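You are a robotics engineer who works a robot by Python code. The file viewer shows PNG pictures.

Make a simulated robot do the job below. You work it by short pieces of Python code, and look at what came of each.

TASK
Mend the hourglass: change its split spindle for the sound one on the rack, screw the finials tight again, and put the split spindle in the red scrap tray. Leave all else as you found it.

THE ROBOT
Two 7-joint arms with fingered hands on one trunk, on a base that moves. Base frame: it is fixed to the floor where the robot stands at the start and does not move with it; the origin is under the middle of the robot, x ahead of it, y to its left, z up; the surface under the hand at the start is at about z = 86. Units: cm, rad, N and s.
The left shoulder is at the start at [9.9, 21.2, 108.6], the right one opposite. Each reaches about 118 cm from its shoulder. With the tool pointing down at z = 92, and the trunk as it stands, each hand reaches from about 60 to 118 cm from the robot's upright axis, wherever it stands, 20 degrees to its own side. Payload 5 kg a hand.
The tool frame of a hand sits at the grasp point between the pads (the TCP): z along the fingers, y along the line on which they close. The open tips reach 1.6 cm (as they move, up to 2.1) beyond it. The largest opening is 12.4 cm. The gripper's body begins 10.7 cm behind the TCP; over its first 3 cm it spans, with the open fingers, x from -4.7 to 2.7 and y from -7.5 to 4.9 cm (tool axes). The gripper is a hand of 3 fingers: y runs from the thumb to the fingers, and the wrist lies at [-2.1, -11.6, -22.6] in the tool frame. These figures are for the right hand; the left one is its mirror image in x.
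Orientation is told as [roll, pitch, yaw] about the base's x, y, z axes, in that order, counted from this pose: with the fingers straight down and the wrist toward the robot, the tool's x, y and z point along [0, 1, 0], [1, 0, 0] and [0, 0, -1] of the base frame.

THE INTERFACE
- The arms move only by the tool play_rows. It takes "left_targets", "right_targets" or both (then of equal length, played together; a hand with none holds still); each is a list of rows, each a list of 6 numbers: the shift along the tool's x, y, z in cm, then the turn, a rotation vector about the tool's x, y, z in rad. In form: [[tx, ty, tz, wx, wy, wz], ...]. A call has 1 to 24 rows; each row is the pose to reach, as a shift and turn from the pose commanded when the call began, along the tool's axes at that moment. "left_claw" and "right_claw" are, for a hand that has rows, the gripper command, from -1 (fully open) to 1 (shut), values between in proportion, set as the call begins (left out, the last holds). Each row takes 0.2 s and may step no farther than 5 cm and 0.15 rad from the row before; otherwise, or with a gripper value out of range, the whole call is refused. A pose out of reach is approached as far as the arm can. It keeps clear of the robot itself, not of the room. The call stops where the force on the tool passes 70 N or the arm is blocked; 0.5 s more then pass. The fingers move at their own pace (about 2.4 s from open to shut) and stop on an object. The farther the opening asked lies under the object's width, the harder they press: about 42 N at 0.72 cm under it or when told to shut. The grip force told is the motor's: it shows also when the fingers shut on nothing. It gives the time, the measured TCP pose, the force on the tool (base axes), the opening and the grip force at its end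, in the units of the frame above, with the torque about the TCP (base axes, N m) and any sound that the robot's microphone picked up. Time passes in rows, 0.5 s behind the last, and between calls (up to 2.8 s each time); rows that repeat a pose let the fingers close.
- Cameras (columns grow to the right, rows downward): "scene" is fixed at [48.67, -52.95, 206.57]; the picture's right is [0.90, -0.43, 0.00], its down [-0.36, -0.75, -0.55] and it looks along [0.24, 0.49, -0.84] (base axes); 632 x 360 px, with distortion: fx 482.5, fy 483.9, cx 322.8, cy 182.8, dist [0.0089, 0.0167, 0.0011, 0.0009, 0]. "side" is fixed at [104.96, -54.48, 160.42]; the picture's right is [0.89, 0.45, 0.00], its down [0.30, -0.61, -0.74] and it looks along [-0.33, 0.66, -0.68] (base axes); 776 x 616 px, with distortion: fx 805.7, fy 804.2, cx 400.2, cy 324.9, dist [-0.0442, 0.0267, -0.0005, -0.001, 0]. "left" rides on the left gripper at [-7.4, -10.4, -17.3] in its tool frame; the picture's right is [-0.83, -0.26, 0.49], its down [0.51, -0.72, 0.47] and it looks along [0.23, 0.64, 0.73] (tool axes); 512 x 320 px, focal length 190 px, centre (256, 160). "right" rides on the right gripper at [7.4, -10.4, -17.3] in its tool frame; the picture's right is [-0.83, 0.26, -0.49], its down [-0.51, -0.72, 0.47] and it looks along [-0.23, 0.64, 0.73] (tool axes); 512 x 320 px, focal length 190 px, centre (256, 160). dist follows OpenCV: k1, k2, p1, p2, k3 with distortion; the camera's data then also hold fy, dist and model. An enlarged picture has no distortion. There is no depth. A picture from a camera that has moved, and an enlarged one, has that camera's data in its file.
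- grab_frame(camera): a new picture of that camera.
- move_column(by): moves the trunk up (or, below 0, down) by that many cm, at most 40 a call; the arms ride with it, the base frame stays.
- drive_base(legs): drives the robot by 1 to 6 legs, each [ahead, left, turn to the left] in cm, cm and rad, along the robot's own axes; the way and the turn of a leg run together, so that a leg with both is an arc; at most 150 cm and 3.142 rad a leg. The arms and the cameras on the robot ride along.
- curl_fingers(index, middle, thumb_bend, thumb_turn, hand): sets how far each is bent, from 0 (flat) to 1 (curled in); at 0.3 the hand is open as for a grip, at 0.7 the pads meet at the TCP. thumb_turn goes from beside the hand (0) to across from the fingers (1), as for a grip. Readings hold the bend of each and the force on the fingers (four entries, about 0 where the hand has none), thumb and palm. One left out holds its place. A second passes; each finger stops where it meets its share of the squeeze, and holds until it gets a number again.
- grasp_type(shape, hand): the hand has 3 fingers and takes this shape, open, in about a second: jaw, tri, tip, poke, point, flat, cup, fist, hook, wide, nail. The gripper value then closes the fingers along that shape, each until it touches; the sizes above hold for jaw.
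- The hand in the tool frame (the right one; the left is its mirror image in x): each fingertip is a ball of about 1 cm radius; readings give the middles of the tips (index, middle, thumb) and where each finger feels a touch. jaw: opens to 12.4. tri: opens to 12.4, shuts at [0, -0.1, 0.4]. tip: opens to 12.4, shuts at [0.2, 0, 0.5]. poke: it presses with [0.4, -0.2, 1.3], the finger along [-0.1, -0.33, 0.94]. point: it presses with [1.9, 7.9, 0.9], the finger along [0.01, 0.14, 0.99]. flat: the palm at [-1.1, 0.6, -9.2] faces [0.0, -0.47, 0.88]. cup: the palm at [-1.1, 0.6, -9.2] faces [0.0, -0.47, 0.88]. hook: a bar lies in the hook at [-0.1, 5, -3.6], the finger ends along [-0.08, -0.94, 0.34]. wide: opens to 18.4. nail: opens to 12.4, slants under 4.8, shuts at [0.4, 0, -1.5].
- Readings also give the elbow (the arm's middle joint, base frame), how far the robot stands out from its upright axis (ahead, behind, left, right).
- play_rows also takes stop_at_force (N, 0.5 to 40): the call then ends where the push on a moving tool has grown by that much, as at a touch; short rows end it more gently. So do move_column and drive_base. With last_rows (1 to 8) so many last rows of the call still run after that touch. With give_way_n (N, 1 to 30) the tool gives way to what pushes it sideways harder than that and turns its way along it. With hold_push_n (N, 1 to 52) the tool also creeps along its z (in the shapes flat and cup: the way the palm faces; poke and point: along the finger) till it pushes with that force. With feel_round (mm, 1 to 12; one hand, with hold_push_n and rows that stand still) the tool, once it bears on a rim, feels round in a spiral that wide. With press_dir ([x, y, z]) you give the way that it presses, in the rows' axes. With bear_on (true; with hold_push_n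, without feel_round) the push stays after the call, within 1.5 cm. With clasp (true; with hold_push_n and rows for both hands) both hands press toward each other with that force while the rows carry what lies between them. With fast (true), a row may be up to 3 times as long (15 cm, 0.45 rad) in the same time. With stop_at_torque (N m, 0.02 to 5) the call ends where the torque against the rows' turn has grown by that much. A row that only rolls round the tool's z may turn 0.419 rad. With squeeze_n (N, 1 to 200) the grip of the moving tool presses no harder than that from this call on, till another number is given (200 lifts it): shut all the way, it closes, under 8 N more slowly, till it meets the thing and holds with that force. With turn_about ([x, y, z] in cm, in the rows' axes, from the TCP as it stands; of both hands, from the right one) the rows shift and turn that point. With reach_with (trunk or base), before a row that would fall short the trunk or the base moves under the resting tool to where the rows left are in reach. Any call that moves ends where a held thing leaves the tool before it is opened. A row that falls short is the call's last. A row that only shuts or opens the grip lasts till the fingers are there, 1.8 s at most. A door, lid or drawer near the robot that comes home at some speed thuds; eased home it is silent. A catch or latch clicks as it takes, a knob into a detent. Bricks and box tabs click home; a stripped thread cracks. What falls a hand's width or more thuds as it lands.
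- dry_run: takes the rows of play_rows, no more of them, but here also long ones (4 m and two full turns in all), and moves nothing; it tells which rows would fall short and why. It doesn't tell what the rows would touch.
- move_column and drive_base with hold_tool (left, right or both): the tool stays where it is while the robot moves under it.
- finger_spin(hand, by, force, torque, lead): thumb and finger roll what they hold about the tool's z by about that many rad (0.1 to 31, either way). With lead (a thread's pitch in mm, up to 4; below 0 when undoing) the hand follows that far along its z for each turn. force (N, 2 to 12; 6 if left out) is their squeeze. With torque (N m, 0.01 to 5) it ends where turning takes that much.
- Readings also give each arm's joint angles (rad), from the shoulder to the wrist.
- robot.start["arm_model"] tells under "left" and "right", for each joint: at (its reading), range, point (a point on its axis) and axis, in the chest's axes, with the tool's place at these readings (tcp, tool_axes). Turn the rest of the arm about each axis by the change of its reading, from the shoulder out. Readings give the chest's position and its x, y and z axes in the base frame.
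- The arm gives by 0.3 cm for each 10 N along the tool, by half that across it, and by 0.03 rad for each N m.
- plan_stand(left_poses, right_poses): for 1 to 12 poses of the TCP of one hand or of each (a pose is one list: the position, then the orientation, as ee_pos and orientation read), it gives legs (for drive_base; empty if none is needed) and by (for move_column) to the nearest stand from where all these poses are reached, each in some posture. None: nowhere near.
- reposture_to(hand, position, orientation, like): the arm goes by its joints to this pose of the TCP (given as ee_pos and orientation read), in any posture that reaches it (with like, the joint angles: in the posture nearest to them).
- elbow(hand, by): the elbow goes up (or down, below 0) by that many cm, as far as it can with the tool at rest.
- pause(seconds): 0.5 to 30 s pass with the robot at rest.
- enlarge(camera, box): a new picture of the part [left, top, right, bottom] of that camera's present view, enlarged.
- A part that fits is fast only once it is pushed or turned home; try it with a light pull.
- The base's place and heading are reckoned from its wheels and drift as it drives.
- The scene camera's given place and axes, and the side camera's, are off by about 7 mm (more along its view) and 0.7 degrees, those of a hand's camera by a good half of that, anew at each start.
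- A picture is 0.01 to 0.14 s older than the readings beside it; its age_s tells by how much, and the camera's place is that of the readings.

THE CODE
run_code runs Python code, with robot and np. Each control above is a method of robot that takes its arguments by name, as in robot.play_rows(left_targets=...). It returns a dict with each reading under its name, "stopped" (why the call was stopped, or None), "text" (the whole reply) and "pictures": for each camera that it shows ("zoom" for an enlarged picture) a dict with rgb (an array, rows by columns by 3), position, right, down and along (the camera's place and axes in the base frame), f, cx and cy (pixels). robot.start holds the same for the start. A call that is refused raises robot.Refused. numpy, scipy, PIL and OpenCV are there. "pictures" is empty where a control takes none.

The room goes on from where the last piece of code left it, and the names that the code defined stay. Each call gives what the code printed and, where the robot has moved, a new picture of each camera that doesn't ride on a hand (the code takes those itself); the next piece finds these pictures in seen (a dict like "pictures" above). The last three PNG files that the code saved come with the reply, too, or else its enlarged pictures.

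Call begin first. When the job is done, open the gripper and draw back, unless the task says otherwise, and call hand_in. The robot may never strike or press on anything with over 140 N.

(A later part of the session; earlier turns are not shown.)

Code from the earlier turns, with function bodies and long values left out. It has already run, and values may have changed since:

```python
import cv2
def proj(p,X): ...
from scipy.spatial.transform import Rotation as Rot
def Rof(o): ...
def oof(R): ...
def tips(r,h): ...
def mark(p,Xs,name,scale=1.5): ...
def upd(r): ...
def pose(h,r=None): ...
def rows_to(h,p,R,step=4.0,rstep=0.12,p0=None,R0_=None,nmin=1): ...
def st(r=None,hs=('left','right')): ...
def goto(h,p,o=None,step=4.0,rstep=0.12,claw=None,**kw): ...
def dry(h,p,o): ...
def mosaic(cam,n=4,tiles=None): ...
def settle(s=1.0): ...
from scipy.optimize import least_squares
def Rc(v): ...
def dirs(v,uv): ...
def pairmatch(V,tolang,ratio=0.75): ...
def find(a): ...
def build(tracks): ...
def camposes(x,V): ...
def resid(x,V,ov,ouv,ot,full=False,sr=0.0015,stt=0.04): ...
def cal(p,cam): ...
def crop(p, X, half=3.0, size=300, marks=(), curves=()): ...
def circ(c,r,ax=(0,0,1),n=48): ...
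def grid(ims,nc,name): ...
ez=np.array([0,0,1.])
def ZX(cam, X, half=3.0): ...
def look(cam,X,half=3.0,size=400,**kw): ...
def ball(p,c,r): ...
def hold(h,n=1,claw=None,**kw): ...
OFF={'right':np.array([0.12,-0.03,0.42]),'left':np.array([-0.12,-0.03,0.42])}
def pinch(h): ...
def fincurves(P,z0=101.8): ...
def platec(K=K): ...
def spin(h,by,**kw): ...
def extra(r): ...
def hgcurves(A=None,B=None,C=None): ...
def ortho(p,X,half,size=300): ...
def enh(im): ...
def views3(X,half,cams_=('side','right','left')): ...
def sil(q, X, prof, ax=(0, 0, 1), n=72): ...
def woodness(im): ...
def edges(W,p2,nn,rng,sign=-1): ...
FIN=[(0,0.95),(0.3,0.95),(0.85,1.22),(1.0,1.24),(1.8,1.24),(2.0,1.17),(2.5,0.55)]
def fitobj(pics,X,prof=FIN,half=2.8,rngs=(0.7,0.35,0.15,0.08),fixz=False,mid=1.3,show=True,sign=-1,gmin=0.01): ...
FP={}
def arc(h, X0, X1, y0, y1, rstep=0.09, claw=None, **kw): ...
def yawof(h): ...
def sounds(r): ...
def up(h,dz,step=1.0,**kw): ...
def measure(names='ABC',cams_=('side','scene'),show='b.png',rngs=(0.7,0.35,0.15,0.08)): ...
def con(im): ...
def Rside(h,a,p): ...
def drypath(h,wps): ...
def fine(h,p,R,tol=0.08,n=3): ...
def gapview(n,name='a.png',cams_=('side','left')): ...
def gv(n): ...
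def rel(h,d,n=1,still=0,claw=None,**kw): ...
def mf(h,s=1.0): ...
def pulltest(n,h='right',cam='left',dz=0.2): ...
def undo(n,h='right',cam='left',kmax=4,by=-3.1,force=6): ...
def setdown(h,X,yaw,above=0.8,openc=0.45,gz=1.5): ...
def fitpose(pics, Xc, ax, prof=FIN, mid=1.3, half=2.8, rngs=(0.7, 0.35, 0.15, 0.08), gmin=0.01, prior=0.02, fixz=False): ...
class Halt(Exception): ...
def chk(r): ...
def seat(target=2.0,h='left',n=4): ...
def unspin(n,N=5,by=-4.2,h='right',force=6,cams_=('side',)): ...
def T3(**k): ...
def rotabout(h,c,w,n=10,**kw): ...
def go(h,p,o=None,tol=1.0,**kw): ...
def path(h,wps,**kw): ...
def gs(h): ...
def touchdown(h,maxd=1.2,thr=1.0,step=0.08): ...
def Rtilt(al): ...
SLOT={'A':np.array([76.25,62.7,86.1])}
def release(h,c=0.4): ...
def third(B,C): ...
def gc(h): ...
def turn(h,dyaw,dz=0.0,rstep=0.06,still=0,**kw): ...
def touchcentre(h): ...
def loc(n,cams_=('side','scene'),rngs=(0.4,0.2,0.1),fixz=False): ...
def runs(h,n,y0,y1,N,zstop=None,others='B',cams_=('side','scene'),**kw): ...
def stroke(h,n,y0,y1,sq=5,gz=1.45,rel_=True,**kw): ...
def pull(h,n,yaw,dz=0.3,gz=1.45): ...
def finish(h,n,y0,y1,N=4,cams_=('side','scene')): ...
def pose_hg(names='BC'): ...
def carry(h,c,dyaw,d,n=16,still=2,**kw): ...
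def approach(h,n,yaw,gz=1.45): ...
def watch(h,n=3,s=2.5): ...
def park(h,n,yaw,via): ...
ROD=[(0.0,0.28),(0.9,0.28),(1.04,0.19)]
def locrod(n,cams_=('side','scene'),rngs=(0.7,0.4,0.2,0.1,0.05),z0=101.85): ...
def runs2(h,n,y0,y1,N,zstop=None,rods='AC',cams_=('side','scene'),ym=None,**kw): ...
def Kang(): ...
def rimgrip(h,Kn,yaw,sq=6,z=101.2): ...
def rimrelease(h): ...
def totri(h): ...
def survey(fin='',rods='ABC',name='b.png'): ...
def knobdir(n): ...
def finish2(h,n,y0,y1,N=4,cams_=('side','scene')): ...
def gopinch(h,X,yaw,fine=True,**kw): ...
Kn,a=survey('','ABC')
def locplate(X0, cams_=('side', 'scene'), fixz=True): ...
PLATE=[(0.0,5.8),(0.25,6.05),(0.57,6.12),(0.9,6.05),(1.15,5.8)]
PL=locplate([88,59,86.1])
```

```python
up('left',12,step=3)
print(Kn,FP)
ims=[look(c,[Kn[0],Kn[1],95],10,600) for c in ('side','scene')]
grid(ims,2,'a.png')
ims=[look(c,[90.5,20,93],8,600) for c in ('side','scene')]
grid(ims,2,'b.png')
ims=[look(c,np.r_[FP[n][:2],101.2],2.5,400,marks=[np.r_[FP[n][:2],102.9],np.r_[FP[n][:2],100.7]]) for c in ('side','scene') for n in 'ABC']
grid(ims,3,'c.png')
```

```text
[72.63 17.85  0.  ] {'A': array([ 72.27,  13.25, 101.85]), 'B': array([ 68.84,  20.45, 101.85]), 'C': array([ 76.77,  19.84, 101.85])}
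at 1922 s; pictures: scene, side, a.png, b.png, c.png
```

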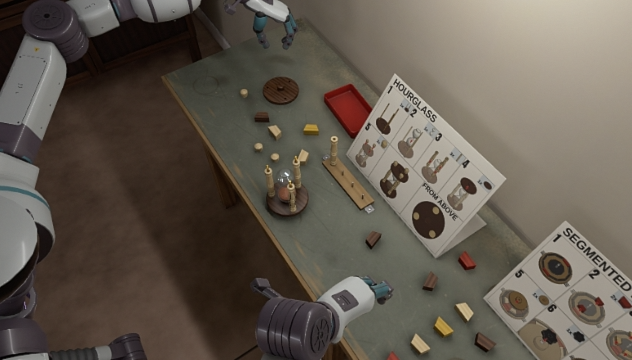

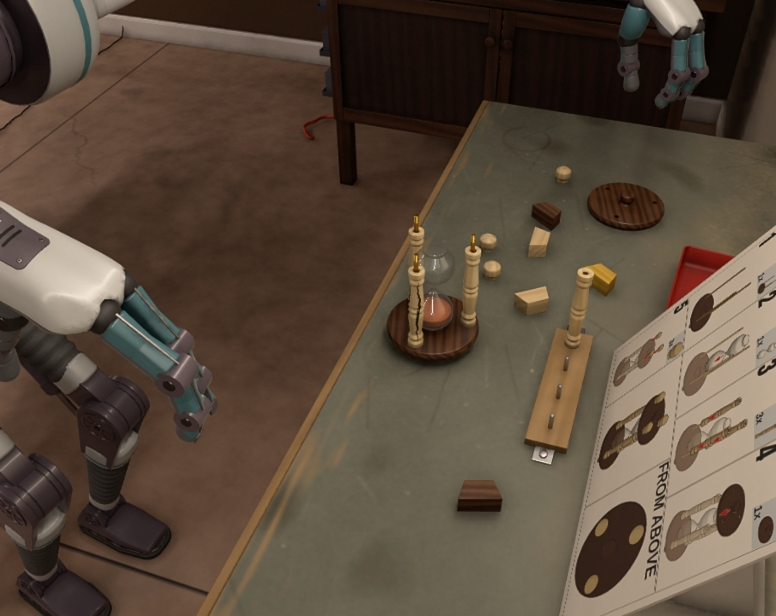

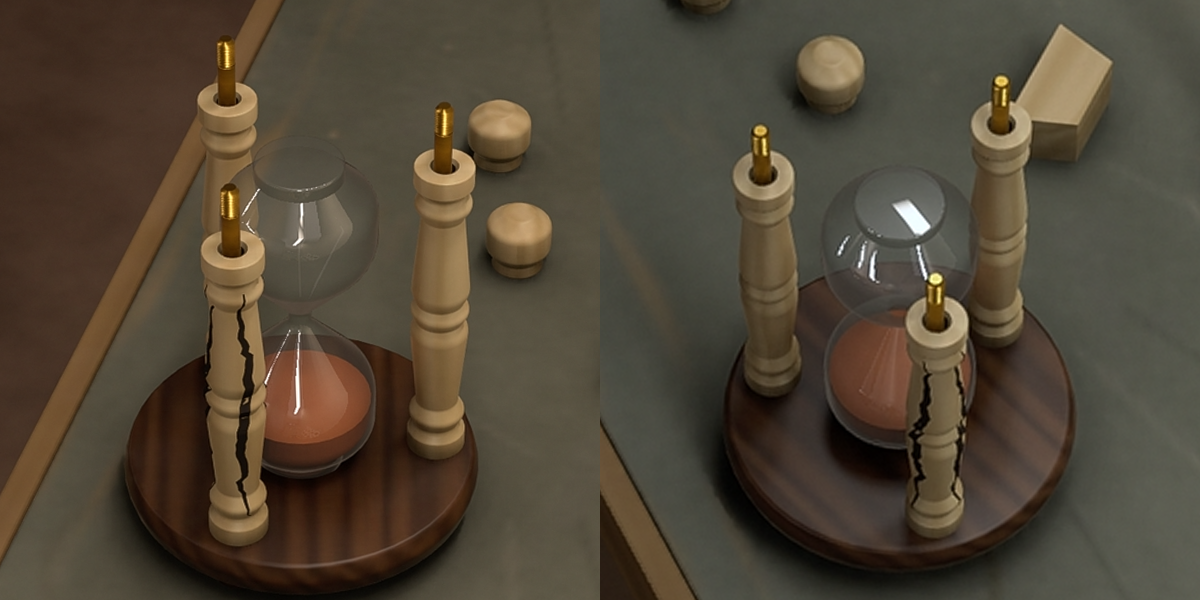

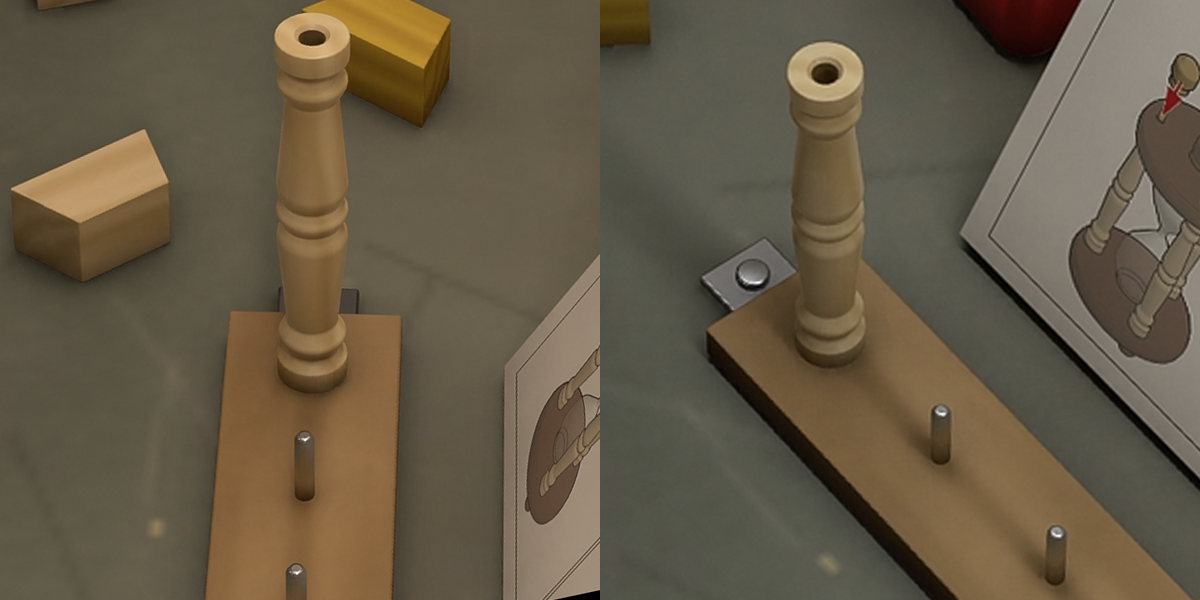

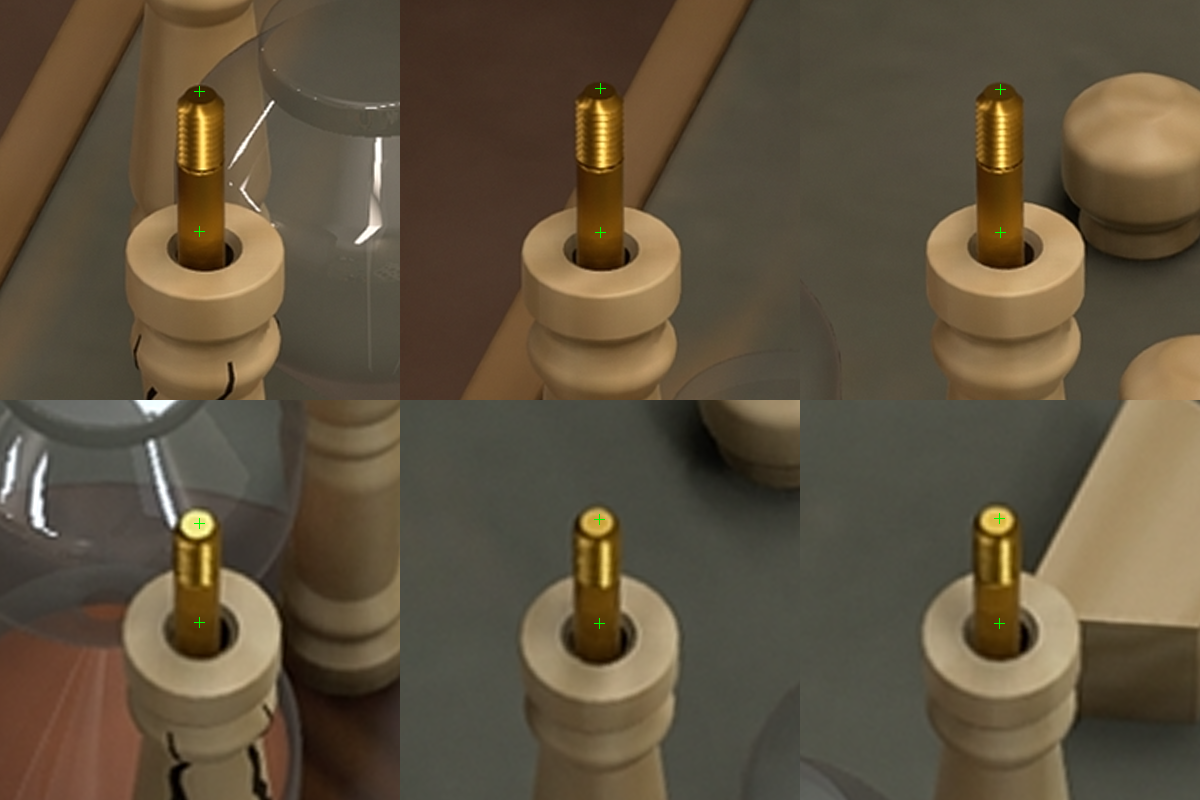

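```python
S0=np.array([90.18,23.39,87.1])
q=look('side',S0+6*ez,6.5,900,marks=[S0+z*ez+1.6*np.array([0.98,0.19,0]) for z in np.arange(0,12.5,1.0)])
q2=look('side',S0+10.7*ez,2.2,900,marks=[S0+z*ez+1.2*np.array([0.98,0.19,0]) for z in np.arange(9,12.5,0.5)])
grid([q,q2],2,'a.png')
```

```text
at 1922 s; pictures: a.png
```

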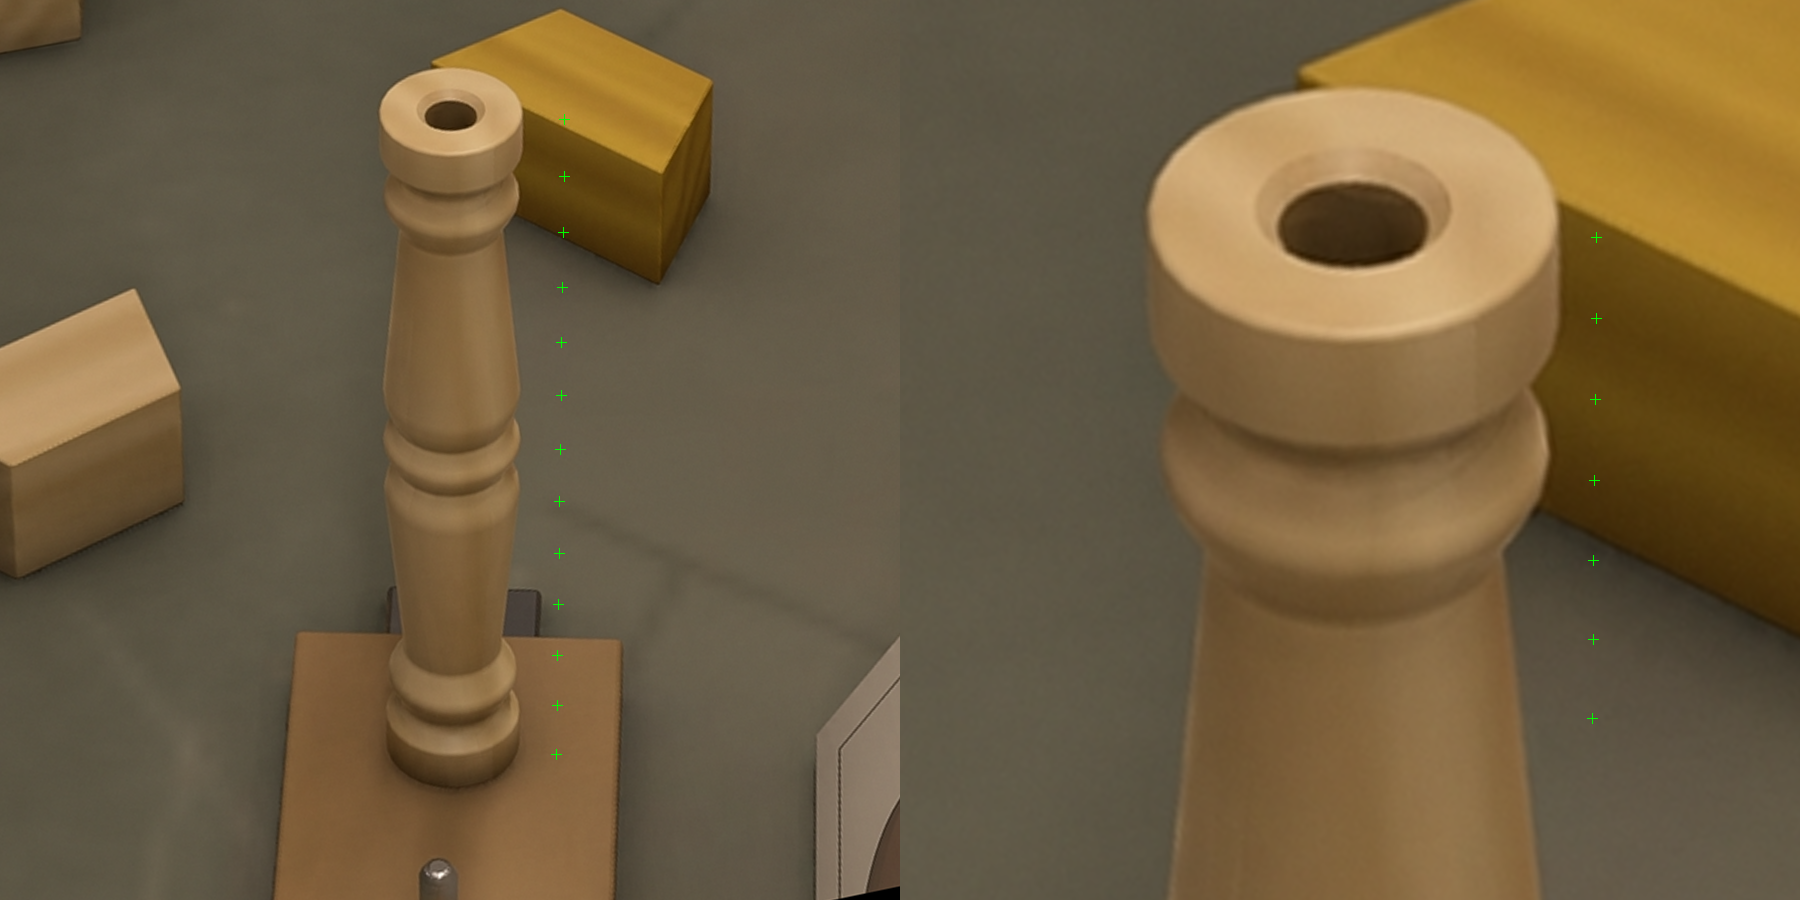

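```python
from scipy.spatial import cKDTree
LS=12.15
hz=[0,0.05,0.68,0.8,1.05,1.3,1.5,1.7,2.0,2.4,5.0,5.3,5.65,5.9,LS/2]
hr=[0.95,1.0,1.0,0.82,0.68,0.85,0.94,0.86,0.68,0.72,0.96,0.92,0.70,0.9,0.97]
SZ=np.r_[hz,LS-np.array(hz[-2::-1])]; SR=np.r_[hr,hr[-2::-1]]
def silS(q,Xb,ax,z0=0,z1=LS,n=220):
    zs=np.unique(np.r_[np.arange(0,LS,0.06),SZ]); rs=np.interp(zs,SZ,SR)
    C=[circ(Xb+z*ax,r,ax,96) for z,r in zip(zs,rs)]; P=np.vstack(C); zz=np.repeat(zs,[len(c) for c in C]); uv=proj(q,P)
    H=q['raw'].shape[0]; K=3; m=np.zeros((H*K+400,H*K+400),np.uint8)
    for u in np.split(uv,len(C)): cv2.fillConvexPoly(m,np.round(u*K+200).astype(np.int32),1)
    c=max(cv2.findContours(m,cv2.RETR_EXTERNAL,cv2.CHAIN_APPROX_NONE)[0],key=len)[:,0].astype(float); c=(c-200)/K
    from scipy.ndimage import gaussian_filter1d as g1
    cs=g1(c,6,axis=0,mode='wrap'); t=np.roll(cs,-3,0)-np.roll(cs,3,0); nn=np.c_[t[:,1],-t[:,0]]; nn/=np.linalg.norm(nn,axis=1)[:,None]+1e-9
    if ((cs-cs.mean(0))*nn).sum()<0: nn=-nn
    i=np.linspace(0,len(c)-1,n).astype(int); d,j=cKDTree(uv).query(c[i]); ok=(zz[j]>=z0)&(zz[j]<=z1)&(uv[j].min(1)>3)&(uv[j].max(1)<H-3)
    return P[j][ok],uv[j][ok],nn[i][ok]
def fitsp(pics,Xb,ax=(0,0,1),z0=0,z1=LS,rngs=(0.6,0.3,0.15,0.1),gmin=0.008,size=600,prior=0.02,fixz=False):
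    Xb=np.array(Xb,float); ax=np.array(ax,float); ax/=np.linalg.norm(ax); mid=(z0+z1)/2; half=(z1-z0)/2+1.3
    qs=[crop(p,Xb+mid*ax,half,size) for p in pics]; Ws=[woodness(q['raw']) for q in qs]; k=size/2/half
    for rg in rngs:
        obs=[]; Xc=Xb+mid*ax
        for q,W in zip(qs,Ws):
            P3,p2,nn=silS(q,Xb,ax,z0,z1); d,g=edges(W,p2,nn,rg*k); ok=g>gmin
            obs.append((q,P3[ok]-Xc,(p2+d[:,None]*nn)[ok],nn[ok]))
        def f(dx):
            Q=Rot.from_rotvec(dx[3:]).as_matrix(); D=dx[:3]*([1,1,0] if fixz else 1)
            return np.concatenate([((np.atleast_2d(proj(q,P3@Q.T+Xc+D))-e)*nn).sum(1)/k for q,P3,e,nn in obs if len(P3)>1]+[dx*prior,[dx[3:]@ax*10]])
        s=least_squares(f,np.zeros(6),loss='cauchy',f_scale=max(rg/8,0.02)); Xc=Xc+s.x[:3]*([1,1,0] if fixz else 1); ax=Rot.from_rotvec(s.x[3:]).apply(ax); Xb=Xc-mid*ax
    ims=[]
    for q in qs:
        im=q['raw'].copy()
        for u,v in silS(q,Xb,ax,z0,z1)[1]: cv2.circle(im,(int(u),int(v)),1,(0,255,255),-1)
        ims.append(im)
    return Xb,ax,np.median(np.abs(s.fun)),ims
def locsp(Xb,ax=(0,0,1),z0=0,z1=LS,cams_=('side','scene'),**kw):
    Xb=np.array(Xb,float); ax=np.array(ax,float); ax/=np.linalg.norm(ax)
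    pics=[ZX(c,Xb+(z0+z1)/2*ax,(z1-z0)/2+1.3) for c in cams_]
    Xb,ax,e,ims=fitsp(pics,Xb,ax,z0,z1,**kw)
    print('spindle bottom',Xb,'top',Xb+LS*ax,'tilt deg',np.degrees(ax[:2]),'err',round(e,3)); return Xb,ax,ims
IM=[]
for X in [S0,np.r_[FP['A'][:2],88.5],np.r_[FP['C'][:2],88.5]]:
    Xb,ax,ims=locsp(X); IM+=ims
grid([IM[i] for i in (0,2,4,1,3,5)],3,'a.png')
```

```text
spindle bottom [90.25 23.5  87.24] top [90.2  23.3  99.39] tilt deg [-0.27 -0.95] err 0.028
spindle bottom [72.31 13.46 88.29] top [ 72.35  13.29 100.44] tilt deg [ 0.2 -0.8] err 0.024
spindle bottom [76.86 19.97 88.39] top [ 76.85  19.83 100.54] tilt deg [-0.06 -0.64] err 0.023
at 1922 s; pictures: a.png
```

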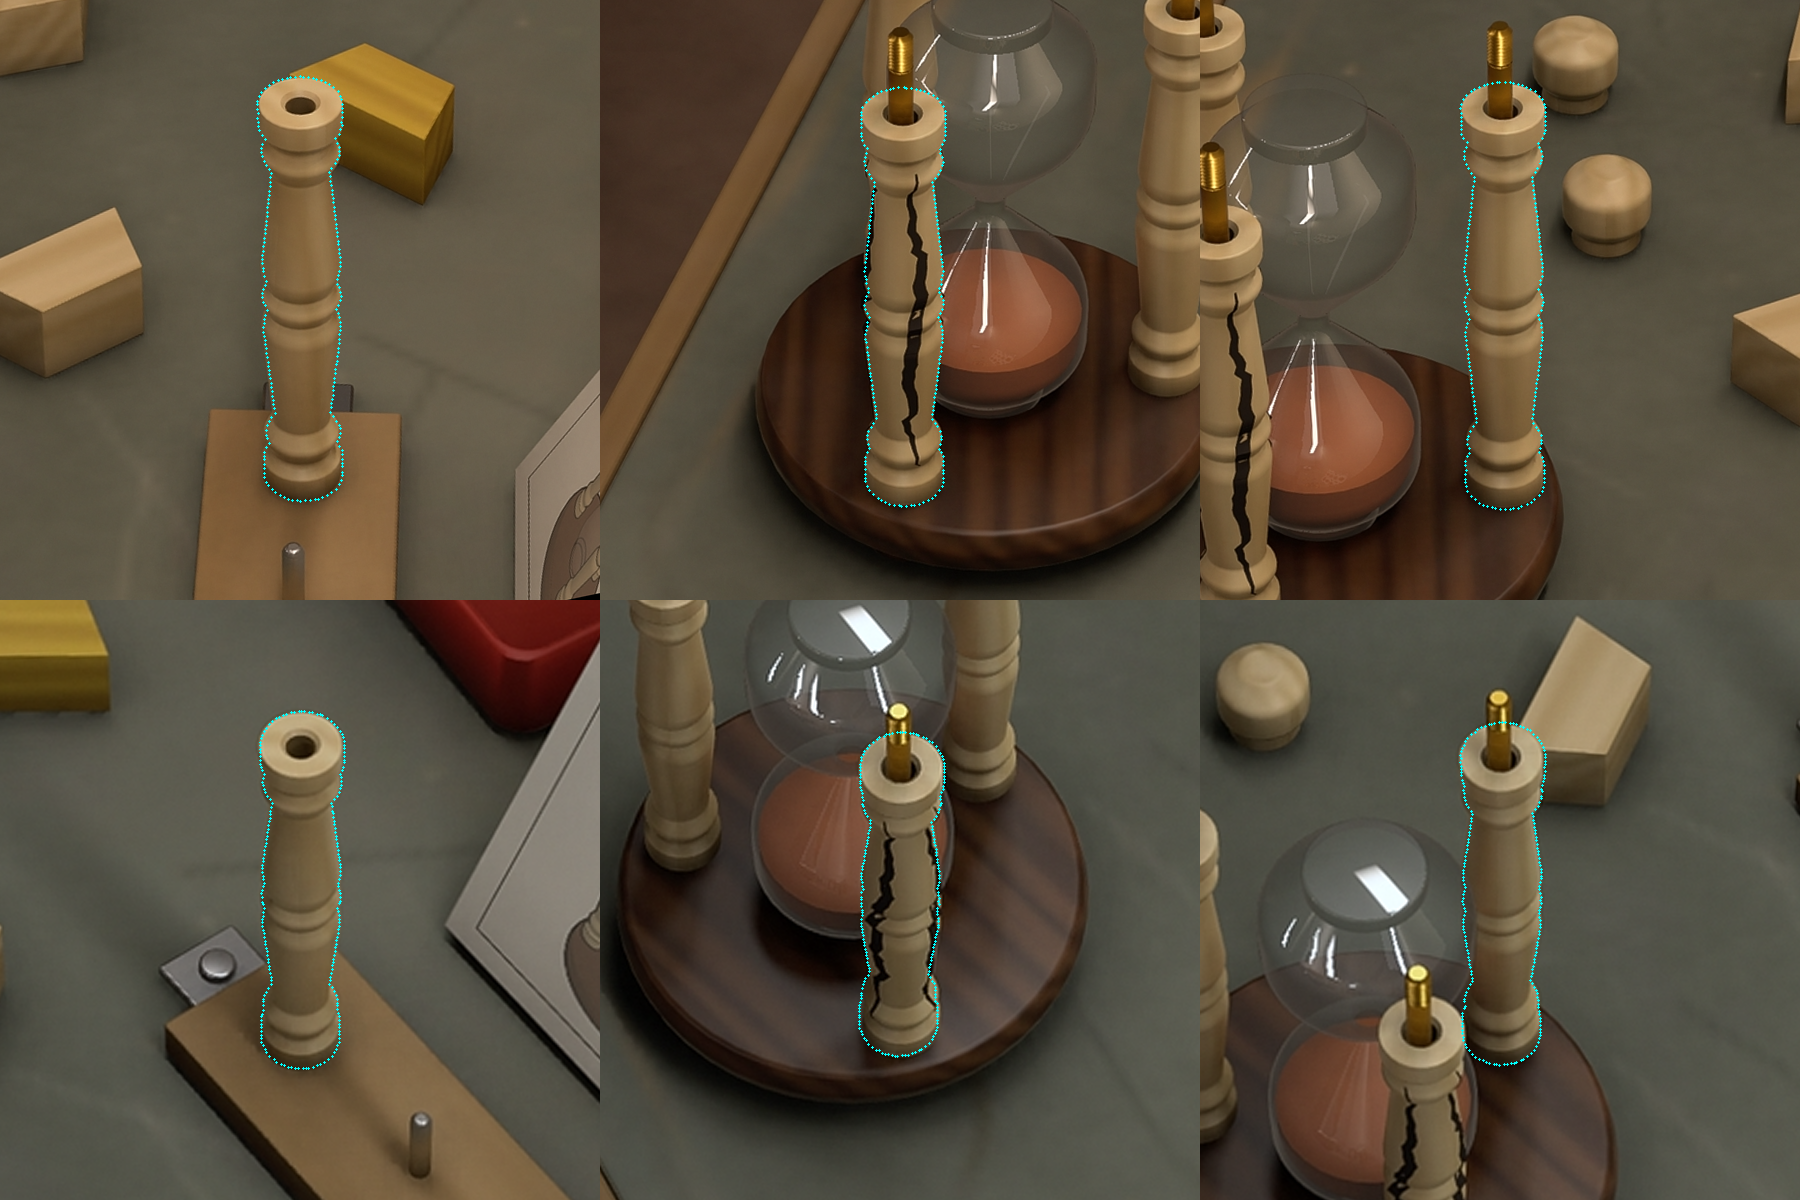

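```python
def setL(L):
    global LS,SZ,SR
    LS=L; h=np.array(hz[:-1]+[L/2]); h[10:14]+=(L-12.15)/2
    SZ=np.r_[h,LS-h[-2::-1]]; SR=np.r_[hr,hr[-2::-1]]
setL(12.0)
IM=[]
for X in [S0,np.r_[FP['A'][:2],88.5],np.r_[FP['C'][:2],88.5]]:
    Xb,ax,ims=locsp(X); IM+=ims
grid([IM[i] for i in (0,2,4,1,3,5)],3,'a.png')
A=FP['A']*[1,1,0]
o=[0,0,-0.45]
print(drypath('left',[(A+115*ez,o),(A+99.5*ez,o),(A+116*ez,o),([91.6,13.56,116],o),([91.6,13.56,98.5],o)]))
st()
```

```text
spindle bottom [90.24 23.48 87.37] top [90.2  23.31 99.37] tilt deg [-0.17 -0.8 ] err 0.024
spindle bottom [72.35 13.35 88.41] top [ 72.35  13.31 100.41] tilt deg [ 0.01 -0.19] err 0.023
spindle bottom [76.86 19.91 88.49] top [ 76.85  19.88 100.49] tilt deg [-0.09 -0.16] err 0.022
every row is in reach
left p [87.72, 58.95, 106.98] o [-0.003, 0.001, -0.297] F [-0.2, 0.1, -0.5] T [0.03, 0.01, 0.02] w 3.54 gf 0.0 ff [0.1, 0.0, 0.1, 0.1, 0.0, 0.0]
right p [65.86, -28.05, 116.17] o [-0.001, -0.01, 0.194] F [0.3, 0.0, 0.0] T [-0.01, 0.0, -0.01] w 14.38 gf 0.0 ff [0.0, 0.0, 0.0, 0.1, 0.1, 0.0]
at 1922 s; pictures: scene, side, a.png
```

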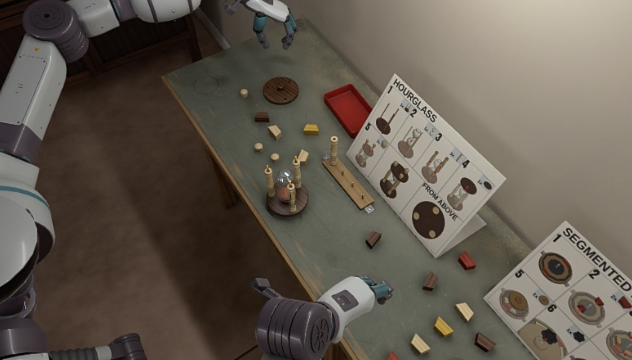

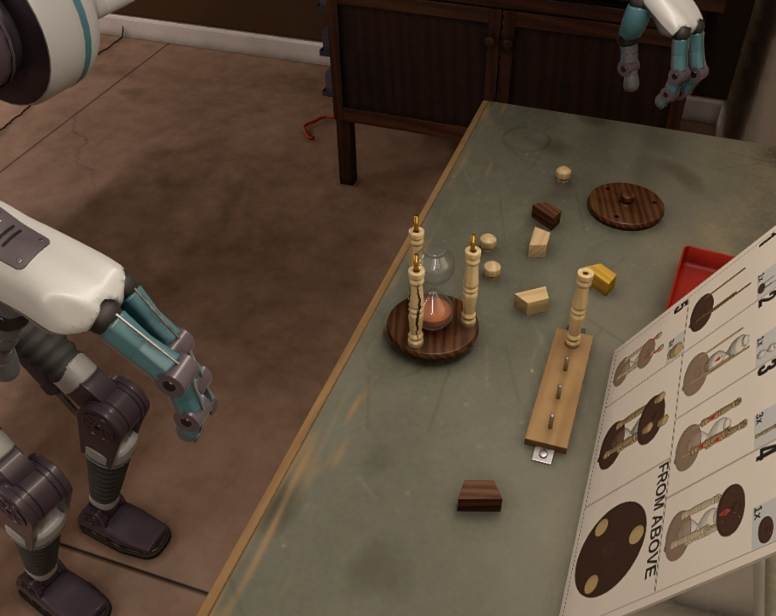

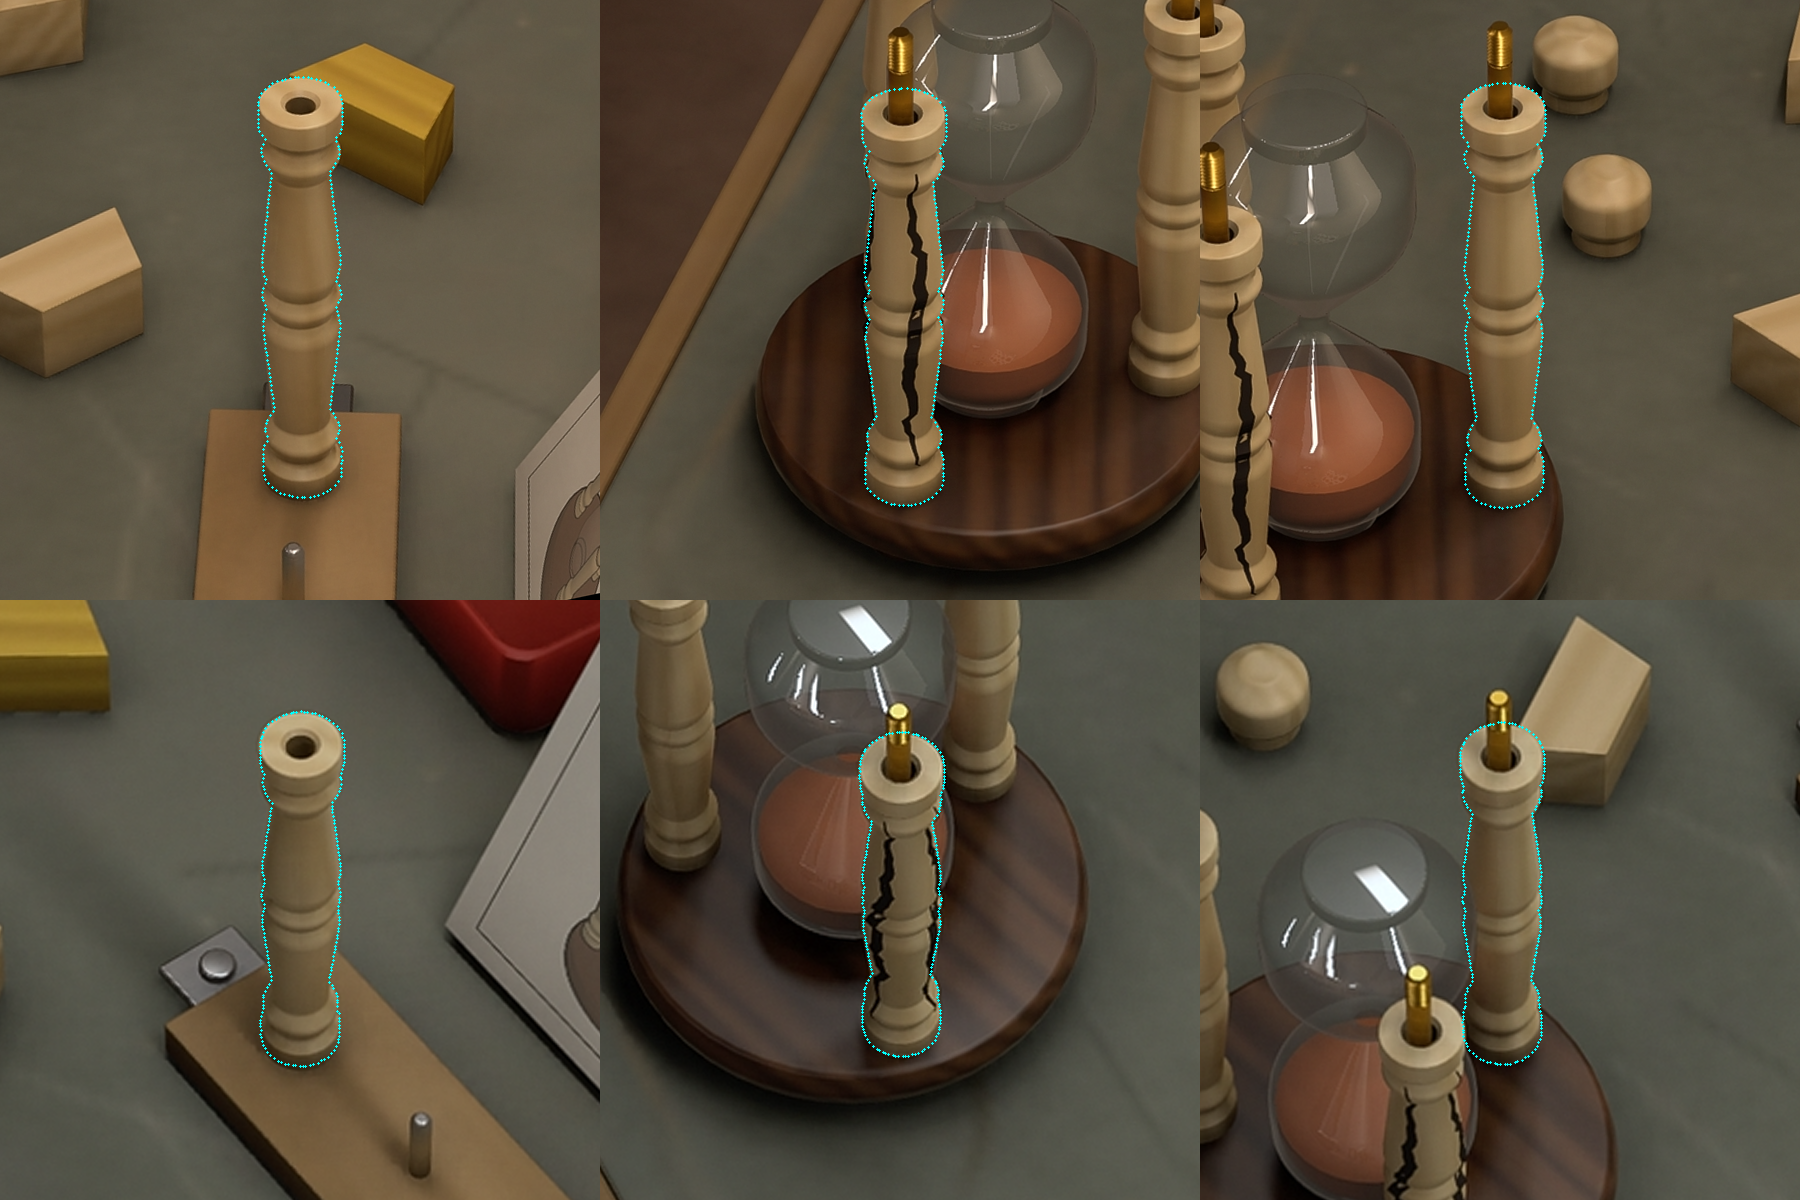

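```python
o=[0,0,-0.45]
HB=np.array([0.02,0.12,0])   # hand reading minus camera place
OFFS=np.array([0,0.0,0.45])
OFF['left']=OFFS.copy()
ST=np.array([90.21,23.36,99.3])
path('left',[([87,40,110],o),(ST+8*ez,o)],step=3)
chk(gopinch('left',ST+HB+2.5*ez,-0.45,step=1.5)); chk(gopinch('left',ST+HB-1.05*ez,-0.45,step=0.6,stop_at_force=2.5))
st(hs=['left']); gs('left'); print(gc('left'))
grid([look(c,ST-1*ez,4.5,500) for c in ('side','scene','left')],3,'a.png')
```

```text
left [87.3, 40.04, 110.08] [0.009, 0.004, -0.447] elbow [35.34, 58.21, 132.82] [-0.48, 2.192, 1.018, 1.384, 1.963, -0.906, -0.134]
left [90.03, 23.33, 107.34] [-0.002, -0.004, -0.454] elbow [41.53, 51.26, 134.97] [-0.522, 2.398, 1.002, 1.447, 1.873, -0.78, 0.159]
left p [90.3, 23.65, 98.67] o [-0.001, 0.002, -0.45] F [0.1, 0.9, 0.7] T [0.03, 0.0, 0.0] w 3.55 gf 0.0 ff [0.0, 0.0, 0.1, 0.0, 0.0, 0.0]
  grip 3.55 [[-1.33, 2.83, 0.54], [1.33, 2.89, 0.55], [0.0, -2.89, 0.32]] [0.0, 0.0, 0.1, 0.0, 0.0, 0.0]
[90.3  23.65 98.22]
at 1936 s; pictures: scene, side, a.png
```

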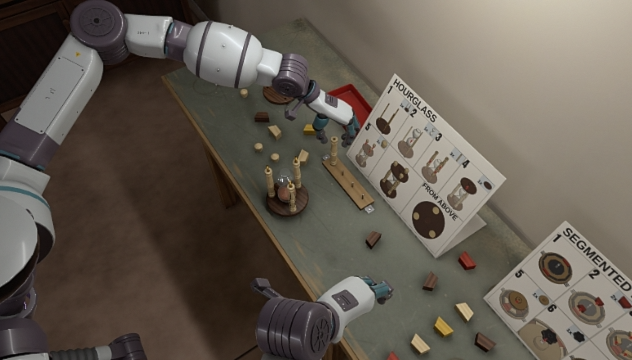

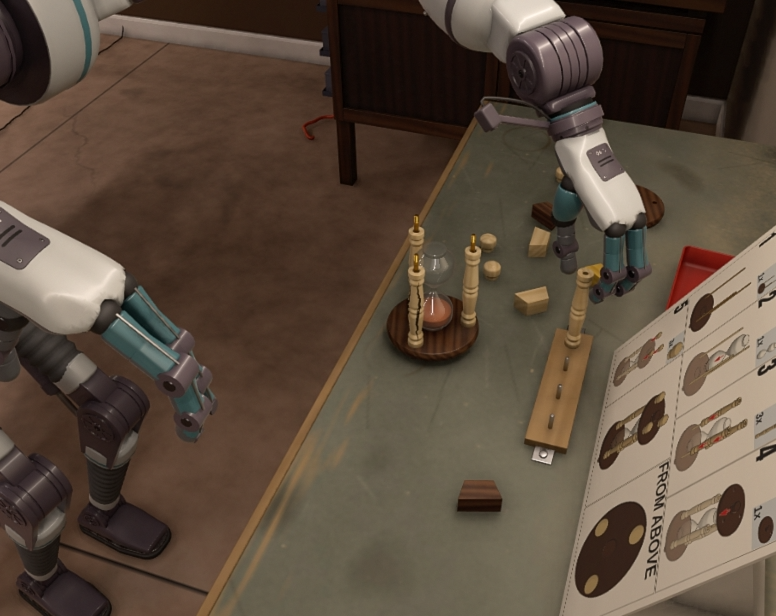

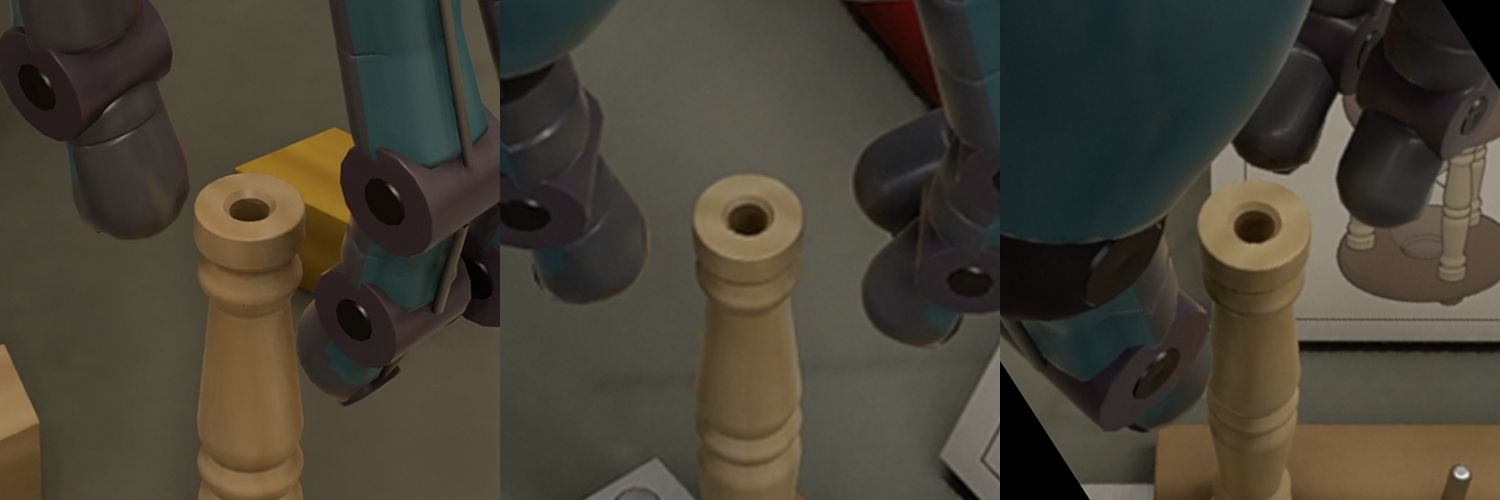

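```python
def nudge(h,X,tol=0.05,n=5,R=None):
    # small corrections till the grip centre reads X
    for i in range(n):
        e=np.array(X)-gc(h)
        if np.linalg.norm(e)<tol: break
        if R is None: rel(h,e,1,3)
        else: goto(h,np.array(X)-R@OFF[h],R); settle(0.5)
    return np.array(X)-gc(h)
print(nudge('left',ST+HB-1.05*ez))
f0=mf('left'); 
r=hold('left',8,1.0,squeeze_n=4); watch('left',3,2.0); print(mf('left')-f0, gc('left'))
Xb,ax,ims=locsp(ST-12*ez,z1=9)
grid([look(c,ST-1*ez,4.5,600) for c in ('side','scene','left')]+ims,3,'a.png')
```

```text
[ 0.    0.03 -0.04]
  w 0.98 [[-1.25, 1.17, 0.53], [1.27, 1.45, 0.38], [-0.04, -1.7, 0.33]] [[-0.72, 0.71, 0.45], [0.58, 0.91, 0.41], [-0.16, -0.86, 0.45]] [2.6, 2.0, 0.1, 0.0, 3.8, 0.1] [ 0.3  -0.01]
  w 0.93 [[-1.25, 1.17, 0.53], [1.25, 1.4, 0.5], [-0.04, -1.7, 0.33]] [[-0.71, 0.7, 0.55], [0.8, 0.92, 0.53], [-0.05, -0.83, 0.42]] [2.3, 2.1, 0.0, 0.0, 3.6, 0.1] [0.26 0.1 ]
  w 0.93 [[-1.25, 1.17, 0.53], [1.25, 1.4, 0.5], [-0.04, -1.7, 0.33]] [[-0.7, 0.75, 0.47], [0.75, 0.93, 0.5], [0.0, -0.8, 0.36]] [2.3, 2.2, 0.1, 0.0, 3.6, 0.1] [0.22 0.12]
[0.05 0.05 0.04] [90.23 23.45 98.28]
spindle bottom [90.17 23.36 87.41] top [90.49 23.31 99.41] tilt deg [ 1.51 -0.25] err 0.024
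at 1951 s; pictures: scene, side, a.png
```

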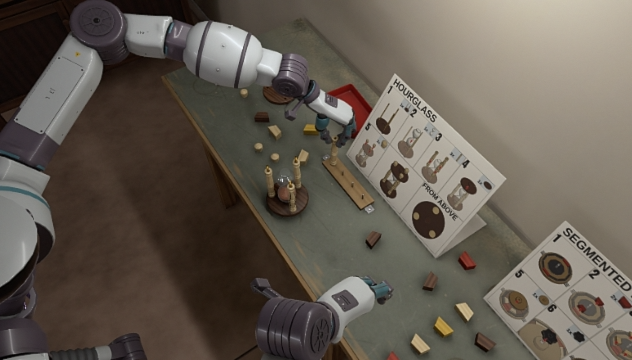

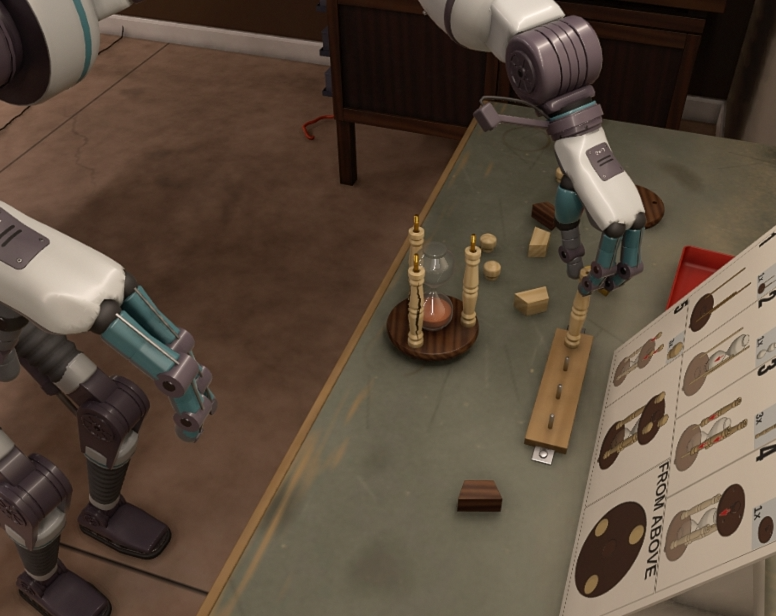

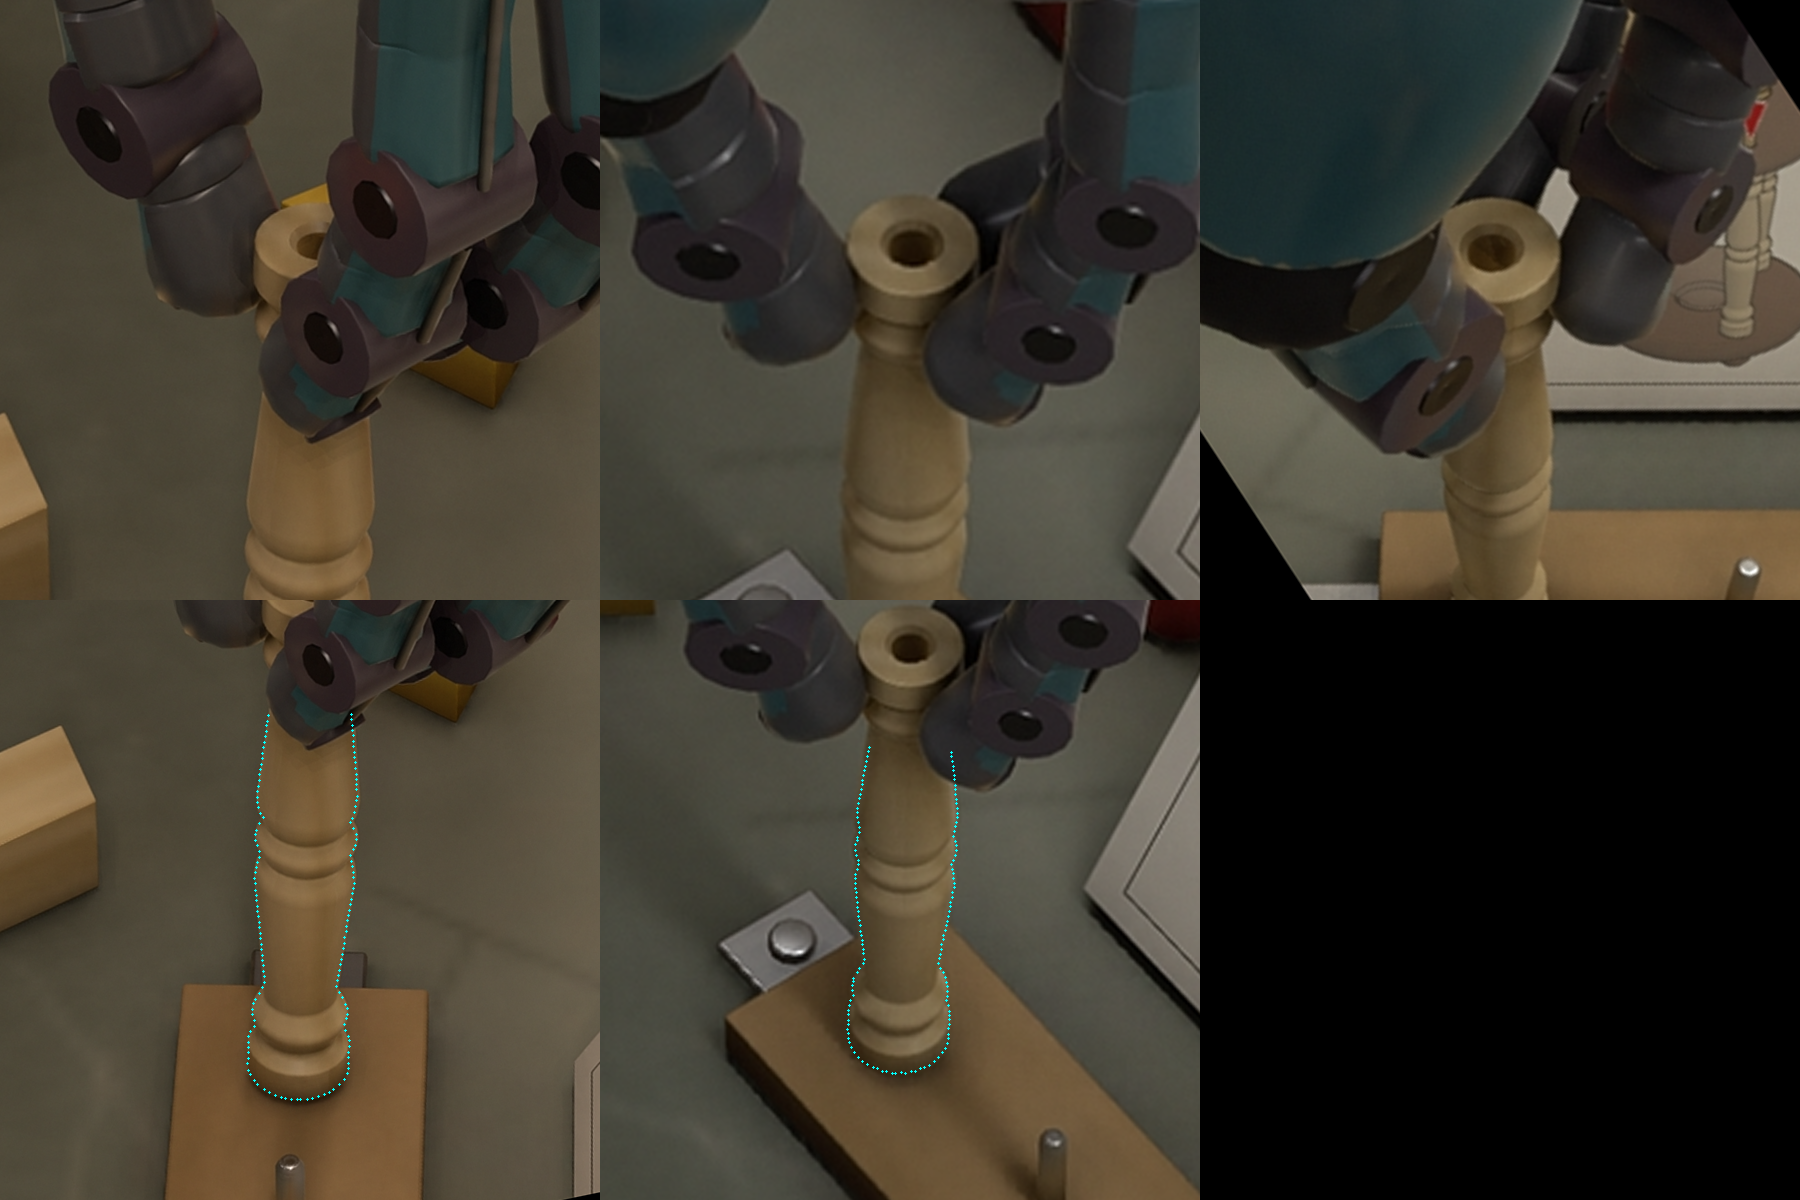

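```python
h='left'
print(nudge(h,gc(h)+[-0.25,0.03,0]))
Xb,ax,ims=locsp(Xb,ax,z1=9); gs(h)
rel(h,[0,0,1.2],4,3); watch(h,2,2.5)
Xb,ax,ims=locsp(Xb+1.2*ez,ax,z1=9); print(gc(h))
rel(h,[0,0,-1.1],4,3); print(mf(h))
Xb,ax,ims2=locsp(Xb-1.1*ez,ax,z1=9); print(gc(h)); gs(h)
grid(ims+ims2,4,'a.png')
```

```text
[-0.04  0.01 -0.09]
spindle bottom [90.22 23.52 87.93] top [90.22 23.21 99.93] tilt deg [ 0.04 -1.49] err 0.036
  grip 0.82 [[-1.24, 1.22, 0.67], [1.2, 1.44, 0.38], [0.02, -1.68, 0.38]] [2.5, 3.3, 0.0, 0.0, 3.9, 0.1]
  w 0.83 [[-1.3, 1.12, 0.48], [1.2, 1.42, 0.54], [0.02, -1.68, 0.38]] [[-0.69, 0.67, 0.45], [0.65, 0.87, 0.54], [0.0, -0.71, 0.34]] [2.3, 2.7, 0.0, 0.0, 3.5, 0.0] [0.45 0.04]
  w 1.04 [[-1.3, 1.12, 0.48], [1.2, 1.42, 0.54], [-0.09, -1.65, 0.3]] [[-0.65, 0.75, 0.51], [0.61, 0.94, 0.58], [-0.02, -0.72, 0.34]] [1.9, 2.6, 0.0, 0.1, 3.0, 0.0] [0.48 0.05]
spindle bottom [90.1  23.42 89.2 ] top [ 90.18  23.16 101.2 ] tilt deg [ 0.38 -1.23] err 0.037
[89.99 23.47 99.5 ]
[ 0.29  0.01 -0.35]
spindle bottom [90.2  23.56 87.94] top [90.14 23.24 99.94] tilt deg [-0.29 -1.56] err 0.031
[89.97 23.54 98.52]
  grip 1.04 [[-1.3, 1.12, 0.48], [1.2, 1.42, 0.54], [-0.09, -1.65, 0.3]] [2.0, 2.6, 0.1, 0.0, 3.1, 0.0]
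at 1965 s; pictures: scene, side
```

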